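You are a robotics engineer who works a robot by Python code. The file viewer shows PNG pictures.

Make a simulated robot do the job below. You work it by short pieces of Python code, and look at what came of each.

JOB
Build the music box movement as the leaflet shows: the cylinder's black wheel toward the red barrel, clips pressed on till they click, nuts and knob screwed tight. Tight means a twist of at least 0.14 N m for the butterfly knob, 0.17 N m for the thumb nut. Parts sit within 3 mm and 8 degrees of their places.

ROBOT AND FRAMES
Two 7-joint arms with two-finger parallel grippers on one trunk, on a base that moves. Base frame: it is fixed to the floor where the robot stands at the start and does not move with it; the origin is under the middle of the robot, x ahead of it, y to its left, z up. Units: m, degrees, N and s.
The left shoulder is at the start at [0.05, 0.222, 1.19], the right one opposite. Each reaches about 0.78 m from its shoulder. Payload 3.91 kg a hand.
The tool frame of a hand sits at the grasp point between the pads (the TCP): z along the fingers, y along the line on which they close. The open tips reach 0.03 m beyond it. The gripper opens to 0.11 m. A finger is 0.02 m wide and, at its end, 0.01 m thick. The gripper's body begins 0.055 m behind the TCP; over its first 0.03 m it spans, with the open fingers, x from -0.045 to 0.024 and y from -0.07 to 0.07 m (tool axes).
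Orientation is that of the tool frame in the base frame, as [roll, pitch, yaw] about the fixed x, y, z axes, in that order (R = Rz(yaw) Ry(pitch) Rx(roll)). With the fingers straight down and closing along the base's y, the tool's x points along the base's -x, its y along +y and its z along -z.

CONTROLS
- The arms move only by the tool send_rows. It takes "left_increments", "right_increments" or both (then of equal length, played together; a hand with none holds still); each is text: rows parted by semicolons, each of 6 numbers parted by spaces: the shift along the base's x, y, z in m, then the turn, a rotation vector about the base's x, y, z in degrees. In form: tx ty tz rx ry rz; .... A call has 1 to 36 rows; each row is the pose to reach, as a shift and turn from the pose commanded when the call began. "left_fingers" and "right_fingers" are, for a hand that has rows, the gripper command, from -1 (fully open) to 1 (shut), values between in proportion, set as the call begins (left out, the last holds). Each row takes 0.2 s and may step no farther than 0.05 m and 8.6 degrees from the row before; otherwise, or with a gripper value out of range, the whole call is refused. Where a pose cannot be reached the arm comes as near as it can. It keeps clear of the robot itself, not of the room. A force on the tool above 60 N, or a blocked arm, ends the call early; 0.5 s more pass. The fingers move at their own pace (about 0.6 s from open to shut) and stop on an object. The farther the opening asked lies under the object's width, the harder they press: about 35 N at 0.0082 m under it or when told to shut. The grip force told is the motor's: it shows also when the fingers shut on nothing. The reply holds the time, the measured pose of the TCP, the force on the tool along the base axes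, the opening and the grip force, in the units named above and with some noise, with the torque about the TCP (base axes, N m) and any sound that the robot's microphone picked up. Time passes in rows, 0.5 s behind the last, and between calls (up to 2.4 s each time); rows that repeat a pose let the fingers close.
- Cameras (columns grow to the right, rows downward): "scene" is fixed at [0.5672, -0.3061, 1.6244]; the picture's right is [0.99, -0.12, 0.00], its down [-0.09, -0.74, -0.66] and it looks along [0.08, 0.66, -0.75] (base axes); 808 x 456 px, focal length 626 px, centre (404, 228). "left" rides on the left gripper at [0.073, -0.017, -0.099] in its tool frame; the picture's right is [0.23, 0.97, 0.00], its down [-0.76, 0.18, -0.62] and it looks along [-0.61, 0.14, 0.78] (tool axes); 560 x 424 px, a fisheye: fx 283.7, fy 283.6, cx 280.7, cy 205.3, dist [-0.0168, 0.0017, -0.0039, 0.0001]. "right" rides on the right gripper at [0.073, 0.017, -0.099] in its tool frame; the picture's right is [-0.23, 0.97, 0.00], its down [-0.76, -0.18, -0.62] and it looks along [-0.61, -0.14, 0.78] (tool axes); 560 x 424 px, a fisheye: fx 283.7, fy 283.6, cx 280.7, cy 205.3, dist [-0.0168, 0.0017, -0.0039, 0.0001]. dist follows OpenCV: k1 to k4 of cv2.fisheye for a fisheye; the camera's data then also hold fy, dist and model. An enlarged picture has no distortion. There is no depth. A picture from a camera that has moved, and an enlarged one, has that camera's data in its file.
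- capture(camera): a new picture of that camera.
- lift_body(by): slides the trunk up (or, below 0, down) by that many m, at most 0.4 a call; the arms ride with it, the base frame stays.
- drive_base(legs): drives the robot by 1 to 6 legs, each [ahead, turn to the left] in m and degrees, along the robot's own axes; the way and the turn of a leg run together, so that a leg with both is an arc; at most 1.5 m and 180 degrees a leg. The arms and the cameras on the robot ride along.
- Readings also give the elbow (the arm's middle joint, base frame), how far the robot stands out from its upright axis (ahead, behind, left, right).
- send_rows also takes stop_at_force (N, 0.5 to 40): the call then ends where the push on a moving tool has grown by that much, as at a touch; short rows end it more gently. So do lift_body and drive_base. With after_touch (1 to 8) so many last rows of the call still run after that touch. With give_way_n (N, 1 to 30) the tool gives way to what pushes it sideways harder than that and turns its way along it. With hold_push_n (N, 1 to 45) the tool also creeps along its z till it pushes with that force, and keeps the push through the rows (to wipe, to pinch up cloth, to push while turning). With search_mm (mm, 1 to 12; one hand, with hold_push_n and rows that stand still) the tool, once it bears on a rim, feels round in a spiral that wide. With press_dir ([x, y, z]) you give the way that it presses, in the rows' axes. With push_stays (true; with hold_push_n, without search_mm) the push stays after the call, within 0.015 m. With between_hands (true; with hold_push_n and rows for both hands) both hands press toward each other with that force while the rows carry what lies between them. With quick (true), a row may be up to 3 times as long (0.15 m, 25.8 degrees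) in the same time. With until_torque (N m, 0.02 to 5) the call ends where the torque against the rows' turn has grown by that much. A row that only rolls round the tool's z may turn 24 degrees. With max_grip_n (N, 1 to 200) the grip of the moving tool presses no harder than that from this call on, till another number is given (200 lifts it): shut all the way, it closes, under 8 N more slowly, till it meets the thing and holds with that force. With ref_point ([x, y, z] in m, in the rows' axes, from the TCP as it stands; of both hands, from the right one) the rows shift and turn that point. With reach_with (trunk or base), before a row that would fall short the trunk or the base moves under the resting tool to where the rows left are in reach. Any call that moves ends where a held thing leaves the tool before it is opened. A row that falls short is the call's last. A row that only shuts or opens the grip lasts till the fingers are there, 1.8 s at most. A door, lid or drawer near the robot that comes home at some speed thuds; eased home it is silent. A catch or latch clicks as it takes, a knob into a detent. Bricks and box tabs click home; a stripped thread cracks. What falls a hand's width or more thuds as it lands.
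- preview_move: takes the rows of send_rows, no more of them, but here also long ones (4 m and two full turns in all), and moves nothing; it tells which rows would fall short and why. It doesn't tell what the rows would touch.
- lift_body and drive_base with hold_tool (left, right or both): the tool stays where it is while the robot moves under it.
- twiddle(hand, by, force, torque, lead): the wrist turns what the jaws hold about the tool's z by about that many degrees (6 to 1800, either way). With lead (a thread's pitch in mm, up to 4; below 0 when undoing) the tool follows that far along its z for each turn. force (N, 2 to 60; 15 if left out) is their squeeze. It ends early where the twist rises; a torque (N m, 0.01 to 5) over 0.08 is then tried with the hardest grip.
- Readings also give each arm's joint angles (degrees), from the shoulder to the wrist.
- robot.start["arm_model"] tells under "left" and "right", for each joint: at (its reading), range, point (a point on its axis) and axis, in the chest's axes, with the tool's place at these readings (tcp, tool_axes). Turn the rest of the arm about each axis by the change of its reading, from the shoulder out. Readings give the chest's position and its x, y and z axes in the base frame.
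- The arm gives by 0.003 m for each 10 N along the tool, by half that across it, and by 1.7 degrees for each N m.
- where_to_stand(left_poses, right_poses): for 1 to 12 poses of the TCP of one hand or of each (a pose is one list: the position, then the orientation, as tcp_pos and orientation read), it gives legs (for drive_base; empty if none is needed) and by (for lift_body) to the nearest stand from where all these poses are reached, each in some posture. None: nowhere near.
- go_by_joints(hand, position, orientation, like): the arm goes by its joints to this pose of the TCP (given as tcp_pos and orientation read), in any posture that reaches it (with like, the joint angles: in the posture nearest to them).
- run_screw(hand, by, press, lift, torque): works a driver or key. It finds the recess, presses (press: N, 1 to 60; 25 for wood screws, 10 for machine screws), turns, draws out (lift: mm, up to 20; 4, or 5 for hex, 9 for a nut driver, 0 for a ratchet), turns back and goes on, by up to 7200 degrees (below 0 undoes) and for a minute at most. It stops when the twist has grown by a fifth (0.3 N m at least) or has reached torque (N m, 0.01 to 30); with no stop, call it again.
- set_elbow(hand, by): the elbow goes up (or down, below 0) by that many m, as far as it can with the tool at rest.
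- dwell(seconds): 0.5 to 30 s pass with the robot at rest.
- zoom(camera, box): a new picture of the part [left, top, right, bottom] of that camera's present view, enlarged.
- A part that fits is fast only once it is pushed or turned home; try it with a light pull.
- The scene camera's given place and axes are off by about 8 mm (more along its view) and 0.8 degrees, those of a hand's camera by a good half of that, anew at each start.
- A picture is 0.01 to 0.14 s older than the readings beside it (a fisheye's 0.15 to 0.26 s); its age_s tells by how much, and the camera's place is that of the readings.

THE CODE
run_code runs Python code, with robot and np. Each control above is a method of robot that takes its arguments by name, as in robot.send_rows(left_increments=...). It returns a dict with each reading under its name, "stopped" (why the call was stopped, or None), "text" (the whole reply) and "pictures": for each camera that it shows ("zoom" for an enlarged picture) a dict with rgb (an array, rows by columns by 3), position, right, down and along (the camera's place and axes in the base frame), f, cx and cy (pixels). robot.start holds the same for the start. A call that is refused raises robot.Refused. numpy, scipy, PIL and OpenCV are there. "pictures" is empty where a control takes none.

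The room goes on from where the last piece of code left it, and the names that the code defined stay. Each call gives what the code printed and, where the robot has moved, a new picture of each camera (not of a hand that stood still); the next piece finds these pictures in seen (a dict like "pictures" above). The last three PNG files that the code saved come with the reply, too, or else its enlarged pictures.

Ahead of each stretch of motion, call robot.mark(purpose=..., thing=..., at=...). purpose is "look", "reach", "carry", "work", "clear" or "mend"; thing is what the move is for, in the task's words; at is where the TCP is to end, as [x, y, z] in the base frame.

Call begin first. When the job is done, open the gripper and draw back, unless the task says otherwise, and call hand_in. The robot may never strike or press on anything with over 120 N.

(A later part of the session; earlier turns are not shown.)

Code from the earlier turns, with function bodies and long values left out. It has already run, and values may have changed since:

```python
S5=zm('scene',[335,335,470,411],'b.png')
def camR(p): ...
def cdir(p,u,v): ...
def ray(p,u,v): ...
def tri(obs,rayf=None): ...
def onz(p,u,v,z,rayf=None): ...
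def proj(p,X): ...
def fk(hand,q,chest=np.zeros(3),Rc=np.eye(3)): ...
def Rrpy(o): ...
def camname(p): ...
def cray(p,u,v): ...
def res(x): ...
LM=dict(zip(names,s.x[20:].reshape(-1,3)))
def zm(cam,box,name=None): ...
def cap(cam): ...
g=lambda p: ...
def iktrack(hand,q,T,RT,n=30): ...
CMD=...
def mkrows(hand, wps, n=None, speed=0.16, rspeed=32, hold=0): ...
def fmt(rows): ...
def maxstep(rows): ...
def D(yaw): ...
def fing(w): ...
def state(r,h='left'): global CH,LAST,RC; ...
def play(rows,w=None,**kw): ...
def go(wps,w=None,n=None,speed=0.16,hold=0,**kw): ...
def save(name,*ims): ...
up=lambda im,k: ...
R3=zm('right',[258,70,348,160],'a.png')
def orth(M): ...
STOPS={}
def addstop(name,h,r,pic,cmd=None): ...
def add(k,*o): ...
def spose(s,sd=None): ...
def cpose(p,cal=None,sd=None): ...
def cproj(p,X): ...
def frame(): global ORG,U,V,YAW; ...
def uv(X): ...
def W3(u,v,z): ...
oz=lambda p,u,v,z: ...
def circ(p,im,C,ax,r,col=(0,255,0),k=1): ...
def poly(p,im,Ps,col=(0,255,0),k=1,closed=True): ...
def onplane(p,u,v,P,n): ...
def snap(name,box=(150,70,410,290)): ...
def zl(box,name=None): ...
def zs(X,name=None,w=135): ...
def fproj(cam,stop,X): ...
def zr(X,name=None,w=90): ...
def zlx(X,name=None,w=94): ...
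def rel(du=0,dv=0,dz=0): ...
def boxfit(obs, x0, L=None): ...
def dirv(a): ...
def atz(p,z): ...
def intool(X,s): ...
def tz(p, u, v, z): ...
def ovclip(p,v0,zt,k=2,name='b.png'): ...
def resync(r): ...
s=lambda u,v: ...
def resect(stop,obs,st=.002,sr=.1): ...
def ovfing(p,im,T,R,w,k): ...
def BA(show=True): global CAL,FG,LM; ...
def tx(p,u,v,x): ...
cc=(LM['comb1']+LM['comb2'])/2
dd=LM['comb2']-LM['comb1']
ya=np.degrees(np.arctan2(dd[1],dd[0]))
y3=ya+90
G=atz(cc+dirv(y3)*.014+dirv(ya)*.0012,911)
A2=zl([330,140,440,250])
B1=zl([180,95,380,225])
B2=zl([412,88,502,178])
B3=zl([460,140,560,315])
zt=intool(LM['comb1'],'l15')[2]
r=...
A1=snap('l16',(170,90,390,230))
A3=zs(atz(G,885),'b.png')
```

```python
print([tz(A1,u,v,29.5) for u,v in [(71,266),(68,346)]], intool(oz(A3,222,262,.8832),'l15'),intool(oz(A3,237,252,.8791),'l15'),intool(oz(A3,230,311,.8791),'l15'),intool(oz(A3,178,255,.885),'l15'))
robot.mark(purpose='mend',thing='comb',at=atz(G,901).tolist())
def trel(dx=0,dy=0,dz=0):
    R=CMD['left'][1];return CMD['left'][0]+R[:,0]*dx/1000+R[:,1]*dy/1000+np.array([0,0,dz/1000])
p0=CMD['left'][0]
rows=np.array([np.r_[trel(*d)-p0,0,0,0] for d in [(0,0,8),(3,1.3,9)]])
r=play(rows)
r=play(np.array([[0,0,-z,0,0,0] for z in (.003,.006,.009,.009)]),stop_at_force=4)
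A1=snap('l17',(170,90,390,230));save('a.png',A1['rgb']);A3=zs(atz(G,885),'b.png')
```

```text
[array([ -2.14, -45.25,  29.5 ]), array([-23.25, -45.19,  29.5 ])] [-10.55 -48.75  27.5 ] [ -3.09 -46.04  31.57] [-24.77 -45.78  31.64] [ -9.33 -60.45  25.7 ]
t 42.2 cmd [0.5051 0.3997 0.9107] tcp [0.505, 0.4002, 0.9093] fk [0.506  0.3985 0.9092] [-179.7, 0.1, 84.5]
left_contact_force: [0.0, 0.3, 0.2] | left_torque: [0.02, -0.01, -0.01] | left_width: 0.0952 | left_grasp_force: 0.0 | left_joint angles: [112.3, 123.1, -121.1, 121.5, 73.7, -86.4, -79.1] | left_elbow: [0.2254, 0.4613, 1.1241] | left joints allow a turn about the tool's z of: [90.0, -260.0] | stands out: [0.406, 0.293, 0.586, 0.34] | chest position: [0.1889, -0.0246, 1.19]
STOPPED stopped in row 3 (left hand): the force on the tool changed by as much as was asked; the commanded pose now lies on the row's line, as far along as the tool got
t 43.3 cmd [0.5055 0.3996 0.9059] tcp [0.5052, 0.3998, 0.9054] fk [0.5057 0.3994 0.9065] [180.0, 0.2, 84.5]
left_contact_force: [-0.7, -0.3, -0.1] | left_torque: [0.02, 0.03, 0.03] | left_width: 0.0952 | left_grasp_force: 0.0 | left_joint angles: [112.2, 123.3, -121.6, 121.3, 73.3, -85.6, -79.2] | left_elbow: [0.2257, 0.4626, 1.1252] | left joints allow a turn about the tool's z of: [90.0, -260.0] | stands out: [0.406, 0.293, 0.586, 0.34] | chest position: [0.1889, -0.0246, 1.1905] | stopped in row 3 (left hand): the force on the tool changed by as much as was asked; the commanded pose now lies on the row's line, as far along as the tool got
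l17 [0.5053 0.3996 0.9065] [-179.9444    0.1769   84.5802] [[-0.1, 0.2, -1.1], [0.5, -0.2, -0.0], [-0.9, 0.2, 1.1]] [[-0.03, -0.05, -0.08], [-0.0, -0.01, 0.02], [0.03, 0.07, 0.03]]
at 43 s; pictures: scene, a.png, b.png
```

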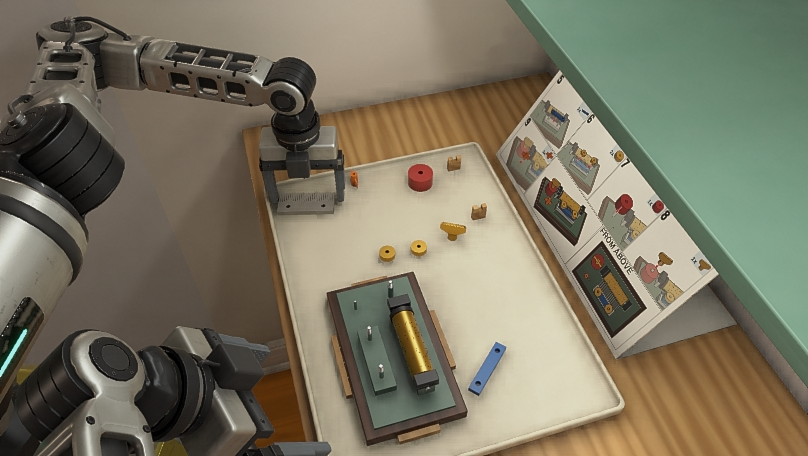

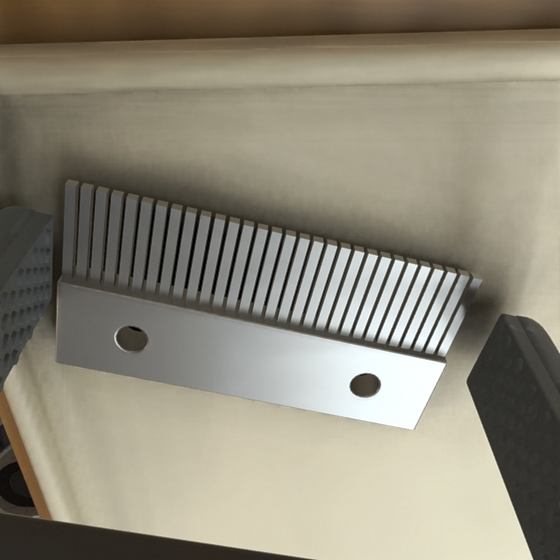

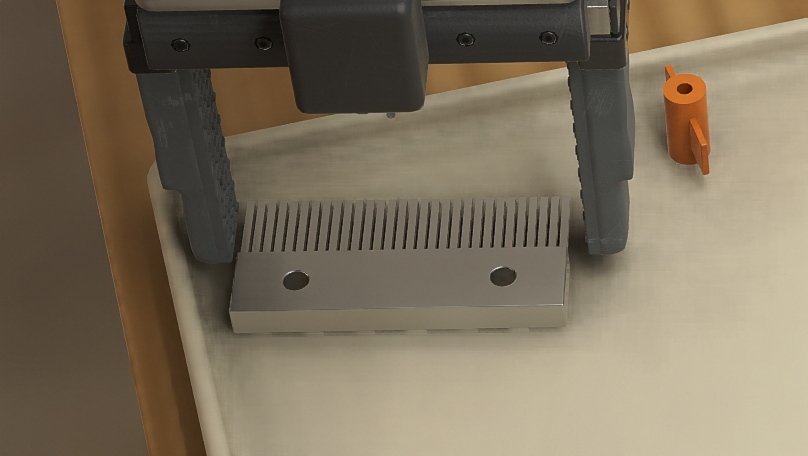

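```python
print([tz(A1,u,v,27.5) for u,v in [(58,283),(56,362),(445,364),(416,429)]])
p0=CMD['left'][0]
rows=np.array([np.r_[trel(*d)-p0,0,0,0] for d in [(0.3,-1.0,0.3),(0.3,-1.0,-1),(0.3,-1.0,-3),(0.3,-1.0,-5),(0.3,-1.0,-5)]])
r=play(rows,stop_at_force=6)
A1=snap('l18',(170,90,390,230));save('a.png',A1['rgb']);A3=zs(atz(G,885),'b.png')
```

```text
[array([ -5.72, -47.35,  27.5 ]), array([-27.01, -47.31,  27.5 ]), array([-6.22, 41.62, 27.5 ]), array([-26.94,  42.33,  27.5 ])]
t 44.5 cmd [0.5045 0.4    0.9009] tcp [0.5039, 0.4, 0.9014] fk [0.5047 0.3995 0.9017] [180.0, 0.2, 84.6]
left_contact_force: [1.0, -0.5, 0.4] | left_torque: [0.02, 0.03, -0.02] | left_width: 0.0952 | left_grasp_force: 0.1 | left_joint angles: [111.9, 123.3, -122.4, 121.1, 72.9, -84.6, -79.2] | left_elbow: [0.2257, 0.4626, 1.1252] | left joints allow a turn about the tool's z of: [90.0, -260.0] | stands out: [0.406, 0.293, 0.586, 0.34] | chest position: [0.1889, -0.0245, 1.1905]
l18 [0.5044 0.3997 0.9017] [-179.9514    0.1599   84.5749] [[-0.5, 0.3, -0.3], [0.3, -0.2, -0.0], [-0.1, 0.1, 0.3]] [[-0.04, -0.04, 0.03], [-0.04, 0.02, 0.02], [0.12, 0.01, -0.07]]
at 45 s; pictures: scene, left, a.png, b.png
```

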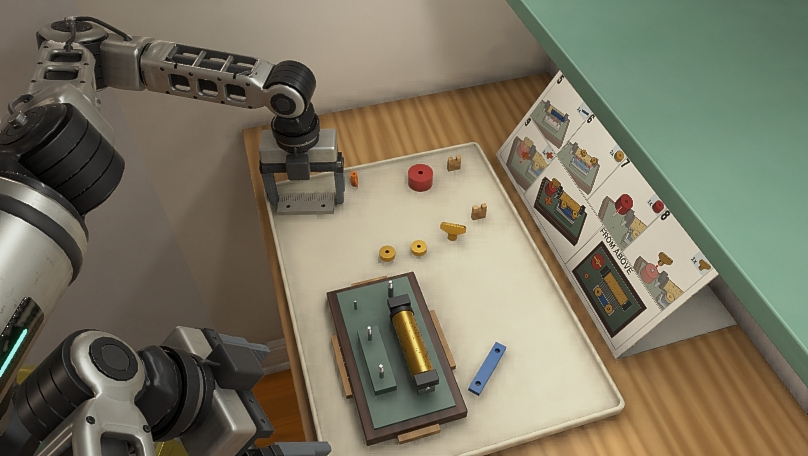

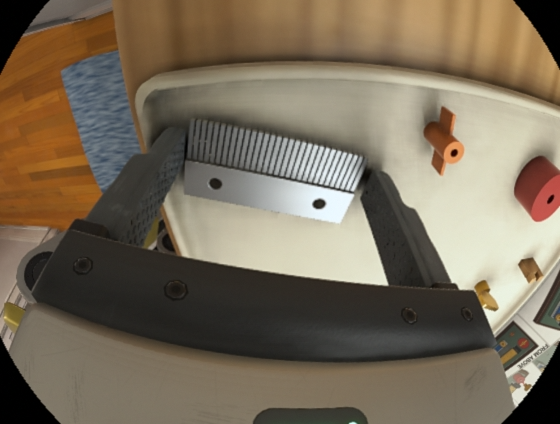

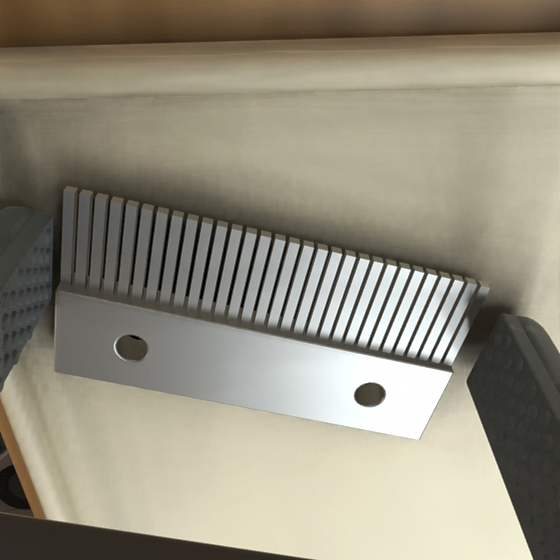

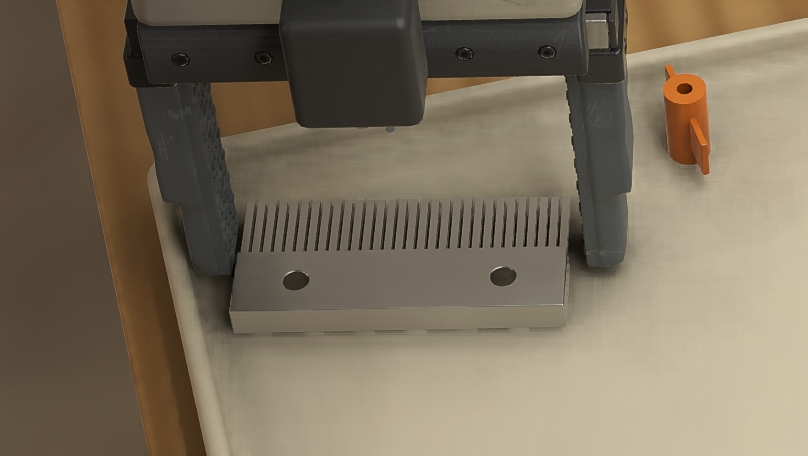

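```python
robot.mark(purpose='reach',thing='comb',at=trel(-13,5.8,-1).tolist())
p0=CMD['left'][0]
rows=np.array([np.r_[trel(*d)-p0,0,0,0] for d in [(0,4,-.8),(0,8,-.8),(-1,7,-.8),(-6,5.8,-.8),(-13,5.8,-.8)]])
r=play(rows)
if np.linalg.norm(r['left_contact_force'])<4: r=play(np.zeros((1,6)),w=0)
A1=snap('l19',(170,80,390,220));save('a.png',A1['rgb']);A3=zs(atz(G,885),'b.png')
```

```text
t 45.9 cmd [0.509  0.3865 0.9002] tcp [0.5082, 0.3854, 0.9016] fk [0.5093 0.3851 0.9009] [180.0, 0.1, 84.5]
left_contact_force: [-0.1, 0.1, -0.9] | left_torque: [0.01, -0.01, -0.01] | left_width: 0.0952 | left_grasp_force: 0.0 | left_joint angles: [111.7, 121.3, -123.7, 122.7, 72.6, -83.7, -75.6] | left_elbow: [0.2315, 0.4657, 1.1275] | left joints allow a turn about the tool's z of: [100.0, -260.0] | stands out: [0.406, 0.293, 0.573, 0.34] | chest position: [0.189, -0.0246, 1.1905]
t 46.9 cmd [0.509  0.3865 0.9002] tcp [0.5081, 0.3853, 0.9016] fk [0.5086 0.385  0.9007] [180.0, 0.2, 84.6]
left_contact_force: [-1.4, 0.1, 0.0] | left_mean force: [-0.71, 0.14, 0.21] | left_torque: [0.0, -0.08, 0.0] | left_width: 0.0893 | left_grasp_force: 34.9 | left_joint angles: [111.6, 121.3, -123.7, 122.7, 72.7, -83.7, -75.6] | left_elbow: [0.2315, 0.4657, 1.1275] | left joints allow a turn about the tool's z of: [100.0, -260.0] | stands out: [0.406, 0.293, 0.573, 0.34] | chest position: [0.1889, -0.0245, 1.1905]
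l19 [0.5081 0.3851 0.9011] [-179.9549    0.1607   84.5879] [[-0.0, 0.2, 0.5], [0.5, -0.1, -0.4], [-1.0, 0.1, 0.3]] [[-0.04, -0.04, 0.01], [0.02, 0.04, -0.04], [0.01, -0.04, 0.07]]
at 47 s; pictures: scene, left, a.png, b.png
```

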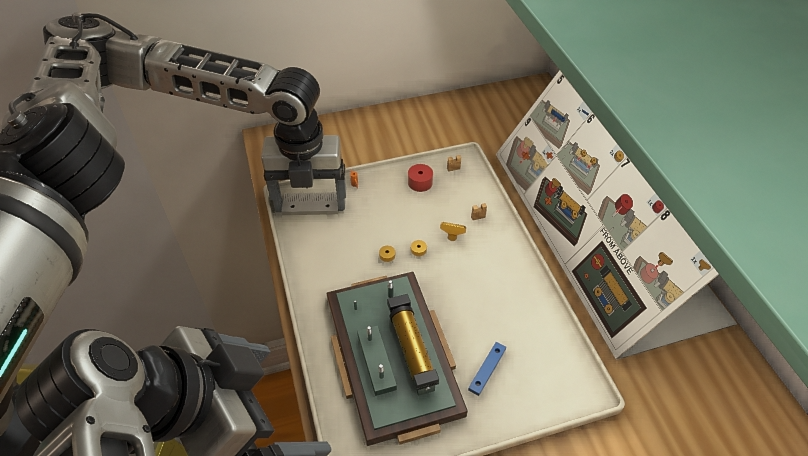

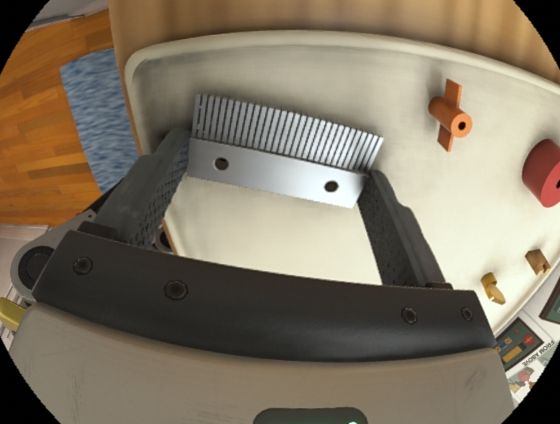

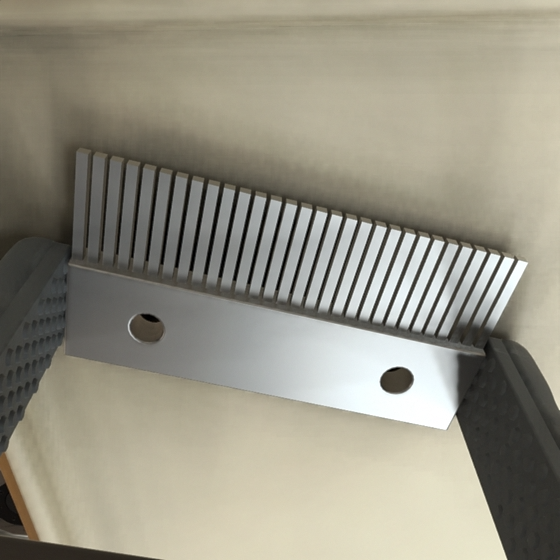

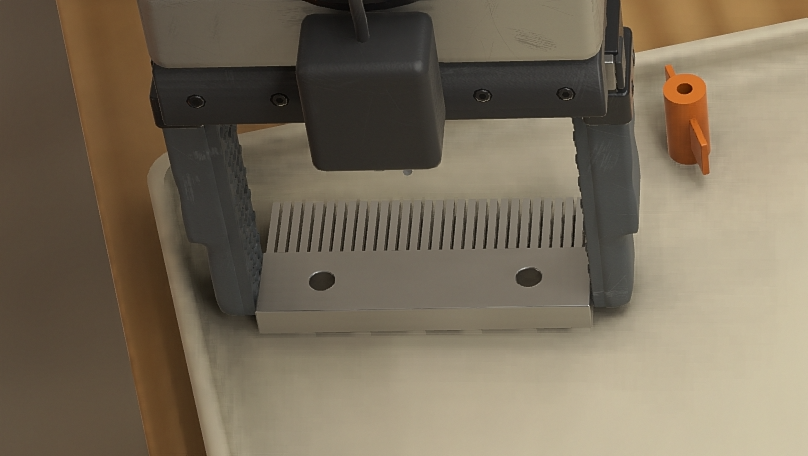

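```python
h1,h2=tz(A1,146.5,328,22),tz(A1,397,381,22);print(h1,h2,[intool(tri([(A1,*a),(A3,*b)],cray)[0],'l19') for a,b in [((146.5,328),(322,281)),((397,381),(528.5,276.5))]])
hc=(h1+h2)/2;sc=(uv(LM['studA'])+uv(LM['studB']))/2;y4=YAW-90
Gc=W3(sc[0]-hc[0],sc[1]+hc[1],967)
robot.mark(purpose='carry',thing='comb',at=atz(Gc,936).tolist())
r=go([(trel(0,1,45),y3),(W3(-65,150,990),(y3+y4)/2),(atz(Gc,984),y4),(Gc,y4)],hold=2,speed=.18)
A1=snap('l20',(175,120,269,214));A2=zl([285,140,379,234]);save('a.png',A1['rgb'],A2['rgb']);A3=zs(W3(-45,-15,935),'b.png');A6=zr(LM['studB']);A7=zr(LM['studA']);save('c.png',A6['rgb'],A7['rgb'])
print(uv(spose('l20')[0]),uv(Gc),intool(LM['studA'],'l20'),intool(LM['studB'],'l20'))
```

```text
[ -2.62 -28.24  22.  ] [-3.09 28.05 22.  ] [array([ -2.48, -28.31,  21.76]), array([-2.69, 27.6 , 21.3 ])]
t 50.6 cmd [0.5871 0.0851 0.967 ] tcp [0.5863, 0.0857, 0.9689] fk [0.5874 0.0849 0.9693] [-179.9, -0.2, 9.5]
left_contact_force: [-0.1, 1.0, -1.4] | left_mean force: [0.12, -0.29, -2.16] | left_torque: [-0.01, 0.02, 0.0] | left_width: 0.0893 | left_grasp_force: 34.7 | left_joint angles: [107.2, 53.8, -116.5, 123.9, 91.3, -74.2, -88.7] | left_elbow: [0.5256, 0.3572, 1.2367] | left joints allow a turn about the tool's z of: [80.0, -260.0] | stands out: [0.445, 0.293, 0.519, 0.34] | chest position: [0.1889, -0.0245, 1.19]
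l20 [0.5868 0.0855 0.9694] [-179.9021   -0.2095    9.4866] [[-0.5, 0.2, -0.5], [0.6, -0.5, -0.1], [-0.6, 0.8, 0.8]] [[0.0, 0.01, 0.01], [-0.0, -0.05, -0.02], [0.01, 0.09, 0.02]]
[-46.4  -1.6 969.4] [-46.2  -2.  967. ] [ -2.82 -27.74  36.13] [-2.69 28.43 36.02]
at 51 s; pictures: scene, left, a.png, b.png, c.png
```

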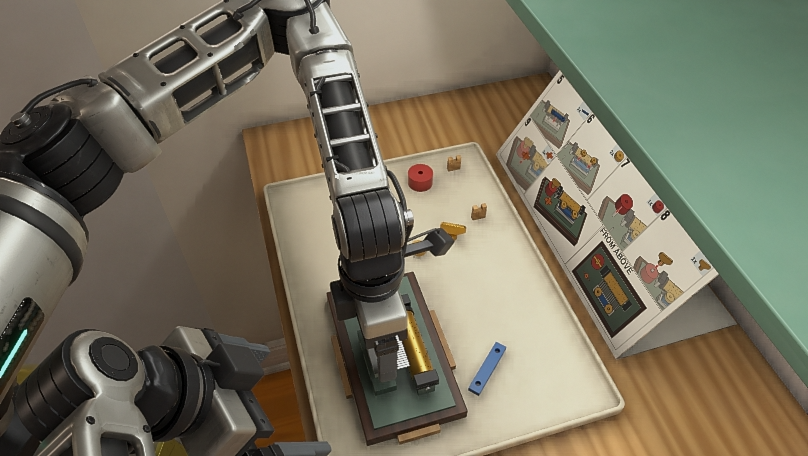

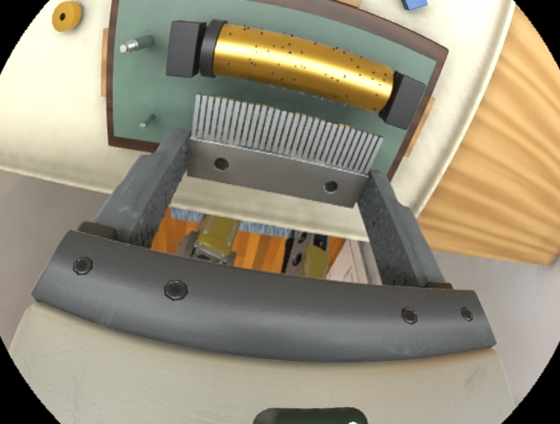

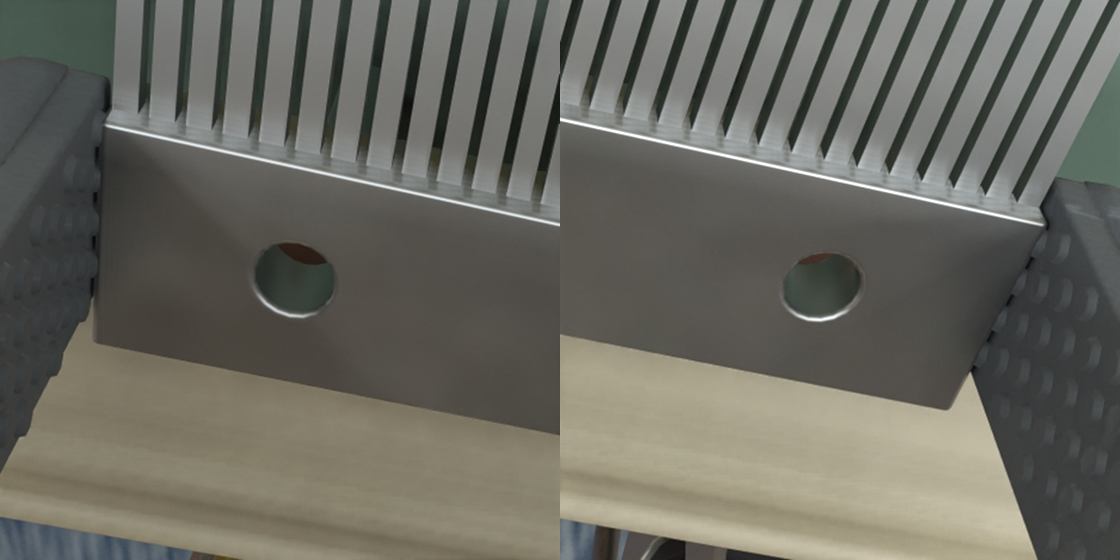

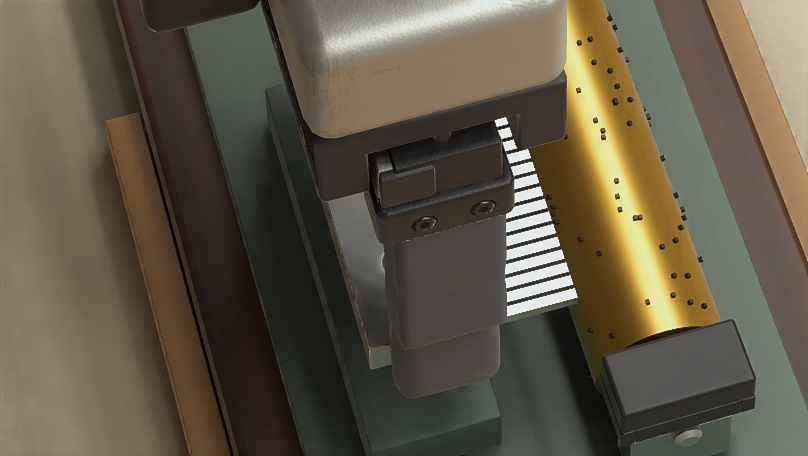

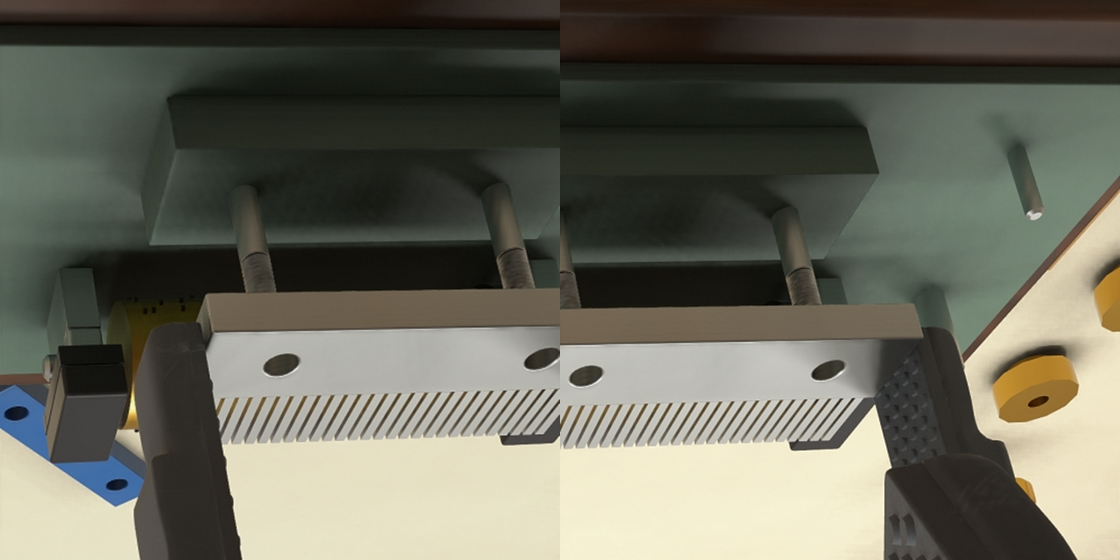

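```python
B1=zl([90,20,190,150]);B2=zl([375,0,469,94]);save('a.png',B1['rgb'],B2['rgb'])
print([(k,cproj(B1,LM[k]).round(1)) for k in ('arbor','pin','pl1')],cproj(B2,LM['pl3']))
print('block',uv(tri([(S5,240,337),(R3,275,77)],cray)[0]),uv(tri([(S5,369,302),(R3,247,178)],cray)[0]))
print('thread start',uv(onplane(R3,357,186,LM['studB']-U*.003,U)))
print(tz(A1,293.5,280,21.6),tz(A2,262,287,21.6))
zt=uv(spose('l20')[0])[2]-21.6
print('right cam',cproj(A6,atz(LM['studB'],zt)),cproj(A7,atz(LM['studA'],zt)),cproj(A7,LM['pin']),cproj(A6,LM['bar1']))
print('scene',uv(oz(A3,369,347,zt/1000)))
```

```text
[('arbor', array([246.1, 191.7])), ('pin', array([367.3, 481.1])), ('pl1', array([266.7, 499.4]))] [259.4829 399.4783]
block [-61.7 -46.6 905.4] [-34.1 -46.7 905.6]
thread start [-52.  -30.7 922.3]
[ -2.54 -28.24  21.6 ] [-2.87 27.76 21.6 ]
right cam [271.9094 367.6503] [260.3119 370.619 ] [471.0996 214.3647] [ 13.9271 411.757 ]
scene [-60.6 -45.4 947.8]
at 51 s; pictures: a.png
```

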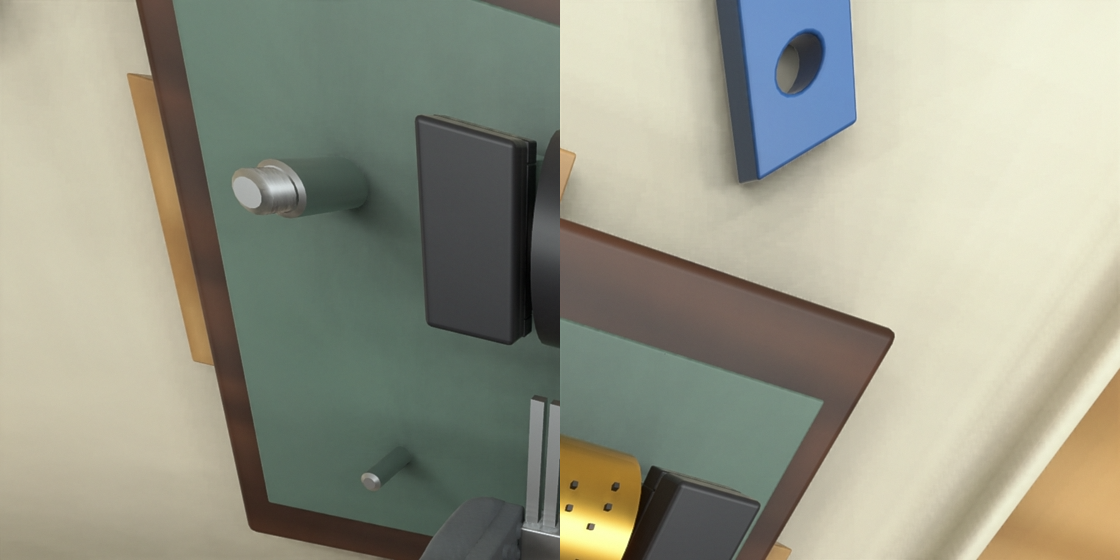

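```python
add('arbor',(B1,246,191.5));add('pin',(B1,370,481));add('pl1',(B1,269,502));add('pl3',(B2,264,402));add('bar1',(B2,240.5,63))
BA(False);print(1000*STOPS['l20']['d'],uv(spose('l20')[0]),intool(LM['studA'],'l20'),intool(LM['studB'],'l20'));print(tz(A1,293.5,280,21.6),tz(A2,262,287,21.6))
```

```text
cost 47.71666787299776 183 []
{'scene': array([ -0.1,   5.2,  -1.2, -15.1,   8.9,   2.3]), 'left': array([-0.3,  0.3,  5.4,  2.9,  6.7, -6.1]), 'right': array([ 2.4, -2.7,  1. ,  3.2, -2.6, -7.7])} [0.0097 0.001  0.0272] 99.5392281931579
[-0.0146  0.2832 -0.2749  0.5197  0.1086  0.2358] [-46.4  -1.2 969.2] [ -2.84 -27.32  35.87] [-2.72 28.87 35.74]
[ -2.52 -28.26  21.6 ] [-2.81 27.69 21.6 ]
at 51 s; pictures: none, as the robot has not moved
```

```python
def trows(ds):
    p0=CMD['left'][0];return np.array([np.r_[trel(*d)-p0,0,0,0] for d in ds])
r=play(trows([(-.1,1.0,-z) for z in (2,4.5,7,10,14,19,24,29,33,35,35)]),stop_at_force=6)
A1=snap('l21',(175,120,269,214));A2=zl([285,140,379,234]);save('a.png',A1['rgb'],A2['rgb']);A6=zr(LM['studB']);A7=zr(LM['studA']);save('c.png',A6['rgb'],A7['rgb'])
print(uv(spose('l21')[0]))
```

```text
STOPPED stopped in row 10 (left hand): the force on the tool changed by as much as was asked; the commanded pose now lies on the row's line, as far along as the tool got
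t 53.2 cmd [0.588 0.085 0.937] tcp [0.5879, 0.0861, 0.9373] fk [0.5881 0.0839 0.9367] [-180.0, -0.2, 9.5]
left_contact_force: [1.1, -0.4, 0.9] | left_torque: [-0.01, 0.01, -0.02] | left_width: 0.0893 | left_grasp_force: 34.8 | left_joint angles: [102.5, 52.7, -118.1, 122.5, 86.5, -70.7, -87.7] | left_elbow: [0.5344, 0.3513, 1.2233] | left joints allow a turn about the tool's z of: [80.0, -260.0] | stands out: [0.446, 0.293, 0.516, 0.34] | chest position: [0.1889, -0.0245, 1.19] | stopped in row 10 (left hand): the force on the tool changed by as much as was asked; the commanded pose now lies on the row's line, as far along as the tool got
l21 [0.5879 0.0847 0.9371] [179.9711  -0.1667   9.5314] [[0.0, 1.4, 0.2], [0.3, -0.8, -0.4], [-0.6, 0.3, 0.7]] [[0.03, -0.03, -0.03], [0.0, 0.01, -0.01], [-0.03, 0.01, 0.05]]
[-45.5  -2.4 937.1]
at 53 s; pictures: scene, left, a.png, c.png
```

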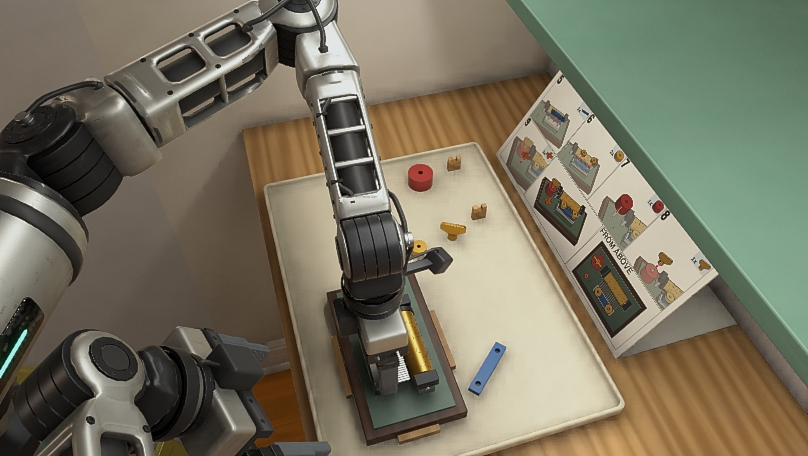

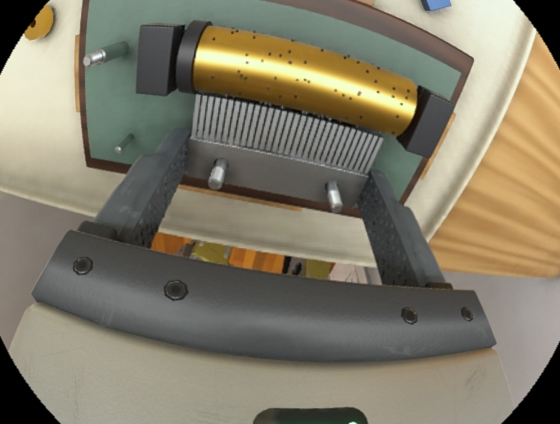

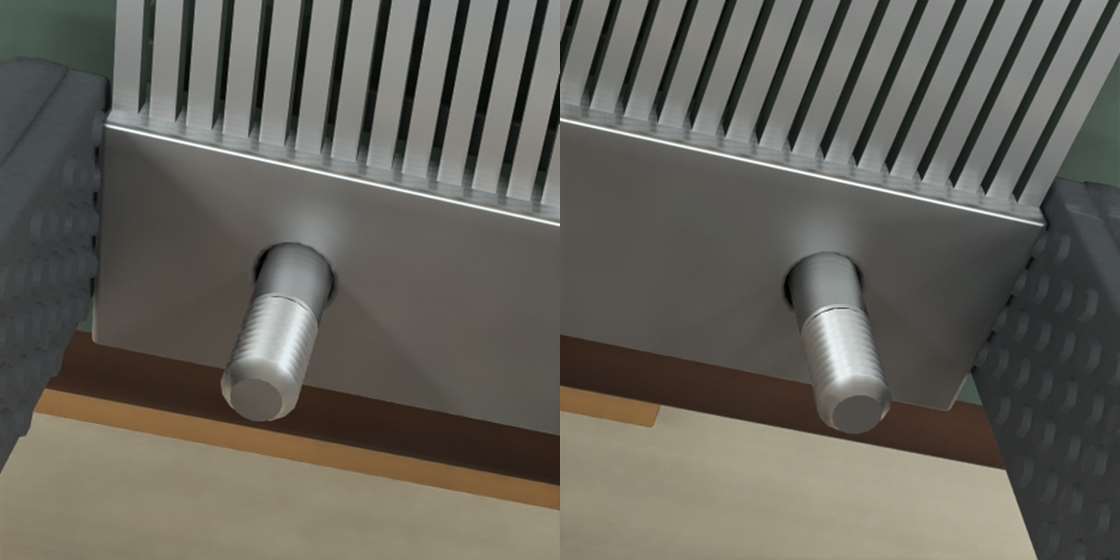

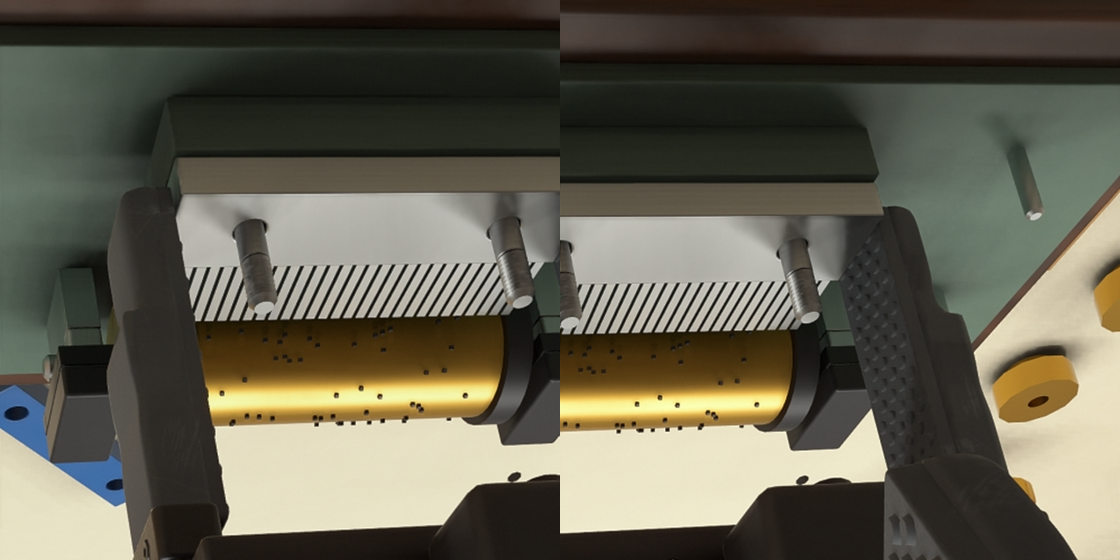

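```python
add('studA',(A1,256,400));add('studB',(A2,295,413));BA(False);print(1000*STOPS['l21']['d'])
bc=(LM['bar1']+LM['bar2'])/2;dd=LM['bar2']-LM['bar1'];y5=np.degrees(np.arctan2(dd[1],dd[0]));print(y5,bc)
robot.mark(purpose='clear',thing='comb',at=rel(0,0,35).tolist())
r=play(trows([(0,0,0),(0,0,0),(0,0,12),(0,0,34)]),w=0.099)
G=atz(bc,900.8)
robot.mark(purpose='reach',thing='blue bar',at=G.tolist())
r=go([(W3(20,-25,978),(y4+y5)/2),(atz(G,945),y5),(G,y5)],w=0.03,hold=1)
A1=snap('l22',(190,70,380,260));save('a.png',A1['rgb']);A3=zs(W3(-40,0,915),'b.png');print(uv(spose('l22')[0]),uv(G))
```

```text
cost 49.31997385145384 187 []
{'scene': array([  0.2,   5.5,  -1.6, -14.8,   8.6,   2. ]), 'left': array([-0.3,  0.4,  5.4,  3.1,  6.9, -6.2]), 'right': array([ 2.2, -2.7,  1. ,  3. , -2.3, -7.7])} [0.0097 0.001  0.0271] 99.55468474443879
[-0.3371  0.1636  0.2317  0.0392  0.0284  0.0263]
50.98196290260224 [0.7304 0.0678 0.8778]
t 54.9 cmd [0.588 0.085 0.971] tcp [0.5885, 0.0842, 0.9714] fk [0.5889 0.0832 0.9714] [-180.0, -0.2, 9.5]
left_contact_force: [0.2, -0.5, 1.1] | left_torque: [0.0, 0.0, 0.01] | left_width: 0.0993 | left_grasp_force: 0.0 | left_joint angles: [106.3, 53.8, -115.0, 123.5, 91.4, -75.0, -88.8] | left_elbow: [0.5286, 0.3573, 1.2369] | left joints allow a turn about the tool's z of: [80.0, -260.0] | stands out: [0.447, 0.293, 0.519, 0.34] | chest position: [0.1889, -0.0245, 1.19]
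t 57.6 cmd [0.7304 0.0678 0.9008] tcp [0.7297, 0.0676, 0.9012] fk [0.7306 0.0662 0.9008] [179.9, -0.1, 51.0]
left_contact_force: [0.1, -0.2, -1.1] | left_torque: [0.03, 0.03, 0.01] | left_width: 0.0295 | left_grasp_force: 0.0 | left_joint angles: [94.1, 38.0, -115.5, 83.7, 96.0, -67.5, -70.9] | left_elbow: [0.5722, 0.2849, 1.2002] | left joints allow a turn about the tool's z of: [100.0, -250.0] | stands out: [0.563, 0.293, 0.464, 0.34] | chest position: [0.1889, -0.0245, 1.1896]
l22 [0.73   0.0669 0.9009] [179.9165  -0.0833  51.0569] [[-0.3, 0.7, 0.3], [0.6, -0.7, -0.1], [-0.9, 0.6, -0.0]] [[0.0, -0.02, -0.06], [-0.03, -0.04, 0.02], [0.06, 0.1, 0.02]]
[ 91.6 -43.5 900.9] [ 92.1 -42.6 900.8]
at 58 s; pictures: scene, left, a.png, b.png
```

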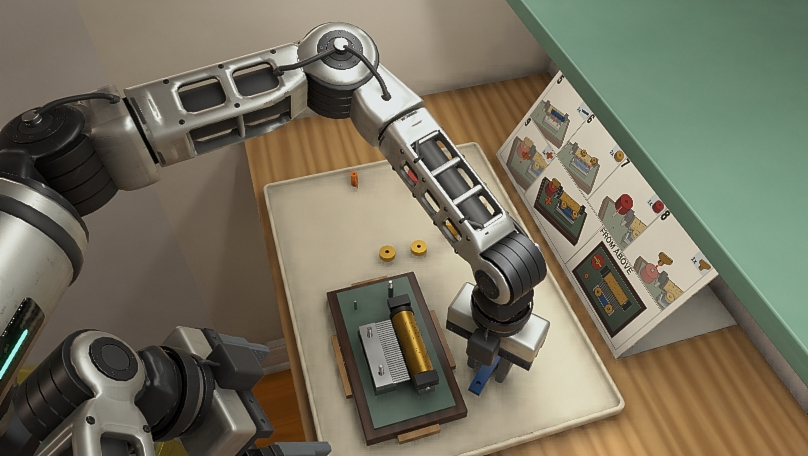

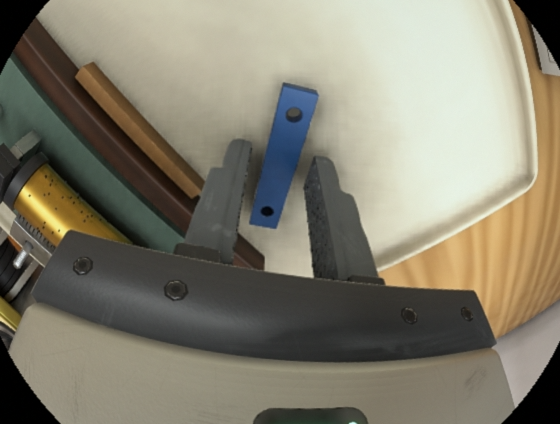

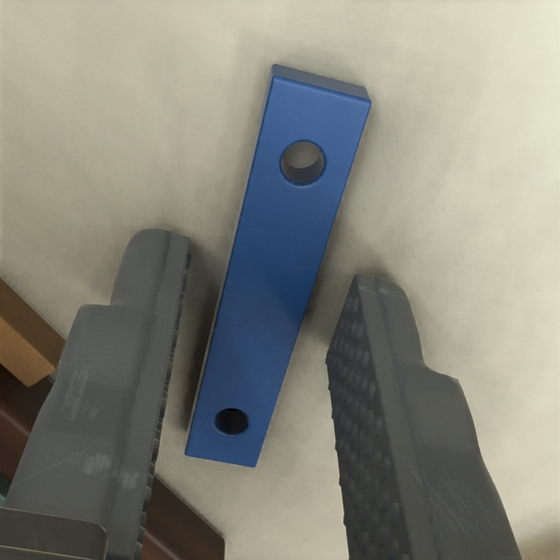

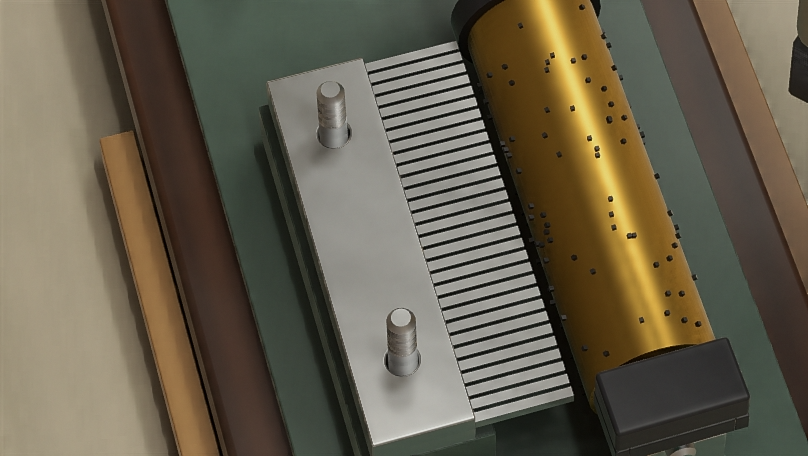

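```python
print('comb top',uv(onplane(A3,403,362,LM['studB'],V)),uv(onplane(A3,334.5,135,LM['studA'],V)),cproj(A3,LM['studA']),cproj(A3,LM['studB']))
r=play(np.zeros((2,6)),w=0)
A1=snap('l23',(200,75,360,235));save('a.png',A1['rgb']);A3=zs(LM['bar1'],'b.png')
```

```text
comb top [-49. -30. 914.] [-48.8  26.2 914.2] [329.7957  88.7519] [400.5817 317.2729]
t 58.3 cmd [0.7304 0.0678 0.9008] tcp [0.7298, 0.0676, 0.9011] fk [0.7306 0.0662 0.9008] [179.9, -0.1, 51.0]
left_contact_force: [-0.4, -1.0, 0.0] | left_mean force: [0.15, 0.23, -0.04] | left_torque: [0.0, 0.02, 0.0] | left_width: 0.0143 | left_grasp_force: 34.5 | left_joint angles: [94.1, 38.0, -115.5, 83.7, 96.0, -67.5, -70.9] | left_elbow: [0.5722, 0.2849, 1.2002] | left joints allow a turn about the tool's z of: [100.0, -250.0] | stands out: [0.563, 0.293, 0.464, 0.34] | chest position: [0.1889, -0.0245, 1.1896]
l23 [0.73   0.0669 0.9009] [179.9131  -0.086   51.0567] [[-0.2, 0.7, 0.2], [0.5, -0.7, -0.1], [-0.8, 0.7, 0.0]] [[0.0, -0.02, -0.06], [-0.03, -0.03, 0.02], [0.06, 0.08, 0.02]]
at 58 s; pictures: scene, left, a.png, b.png
```

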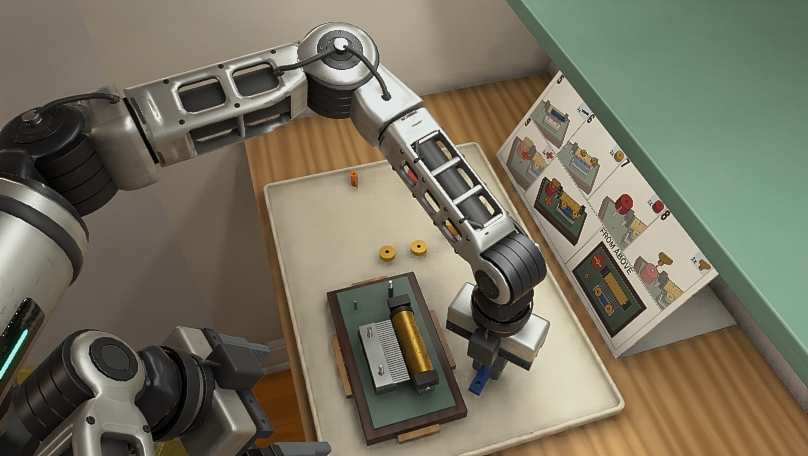

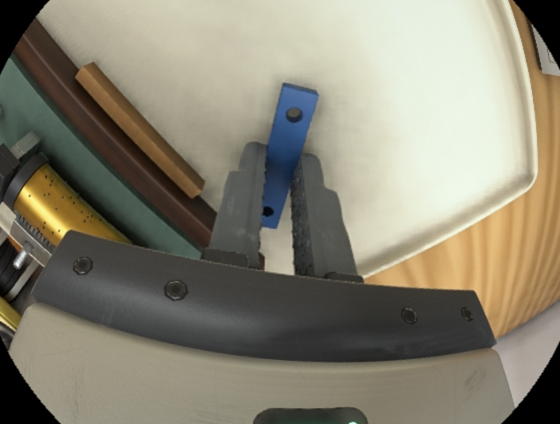

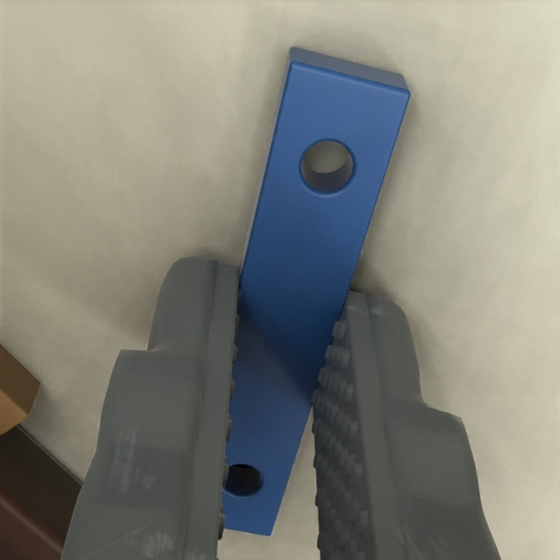

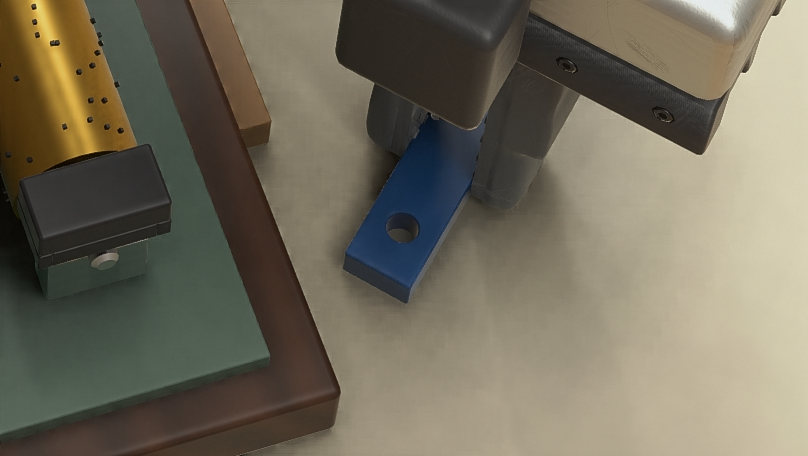

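```python
h1,h2=tz(A1,327.5,167,23),tz(A1,243,479,23);print(h1,h2);hc=(h1+h2)/2;sc=(uv(LM['studA'])+uv(LM['studB']))/2
y6=YAW+np.degrees(np.arctan2(h1[1]-h2[1],h1[0]-h2[0]));print(y6)
Gc=W3(sc[0]-hc[1],sc[1]-hc[0],966)
robot.mark(purpose='carry',thing='blue bar',at=atz(Gc,943).tolist())
r=go([(trel(0,0,45),y5+3),(W3(30,-22,982),(y5+y6)/2+5),(atz(Gc,977),y6),(Gc,y6)],hold=2,speed=.17)
A1=snap('l24',(200,75,360,235));B1=zl([345,0,439,94]);B2=zl([315,170,409,264]);save('a.png',A1['rgb'],B1['rgb'],B2['rgb']);A3=zs(LM['studB'],'b.png');A6=zr(LM['studB']);A7=zr(LM['studA']);save('c.png',A6['rgb'],A7['rgb'])
print(uv(spose('l24')[0]),uv(Gc),intool(LM['studA'],'l24'),intool(LM['studB'],'l24'))
zt=uv(spose('l24')[0])[2]-23
print('right cam',cproj(A6,atz(LM['studB'],zt)),cproj(A7,atz(LM['studA'],zt)),cproj(A7,LM['pin']),'scene',cproj(A3,atz(LM['studB'],zt)),cproj(A1,LM['studA']),cproj(B2,LM['pl3']))
```

```text
[28.9  -0.19 23.  ] [-27.12   0.13  23.  ]
99.22740073819553
t 61.1 cmd [0.5846 0.0837 0.966 ] tcp [0.5834, 0.0828, 0.9639] fk [0.5832 0.0843 0.9652] [-179.8, -0.1, 99.1]
left_contact_force: [0.1, -0.3, -0.3] | left_mean force: [0.18, -0.04, -0.53] | left_torque: [0.0, 0.04, 0.02] | left_width: 0.0143 | left_grasp_force: 34.9 | left_joint angles: [109.2, 52.6, -119.6, 124.2, 92.1, -72.1, 1.7] | left_elbow: [0.5303, 0.3534, 1.2449] | left joints allow a turn about the tool's z of: [170.0, -170.0] | stands out: [0.417, 0.293, 0.516, 0.34] | chest position: [0.1888, -0.0232, 1.1893]
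l24 [0.5835 0.0839 0.9649] [-179.8196   -0.1402   99.2137] [[-0.1, -1.1, -1.0], [-0.3, 0.4, 0.4], [0.7, 0.3, 0.2]] [[-0.04, 0.01, -0.11], [0.03, 0.06, 0.04], [-0.01, -0.13, 0.03]]
[-50.   -2.4 964.9] [-49.   -2.8 966. ] [28.45  0.86 31.65] [-27.75   1.26  31.5 ]
right cam [267.1337 342.4931] [254.5213 348.0729] [470.8553 214.1973] scene [405.6078 206.8592] [331.2385 149.7832] [181.6757 408.7724]
at 61 s; pictures: scene, left, a.png, b.png, c.png
```

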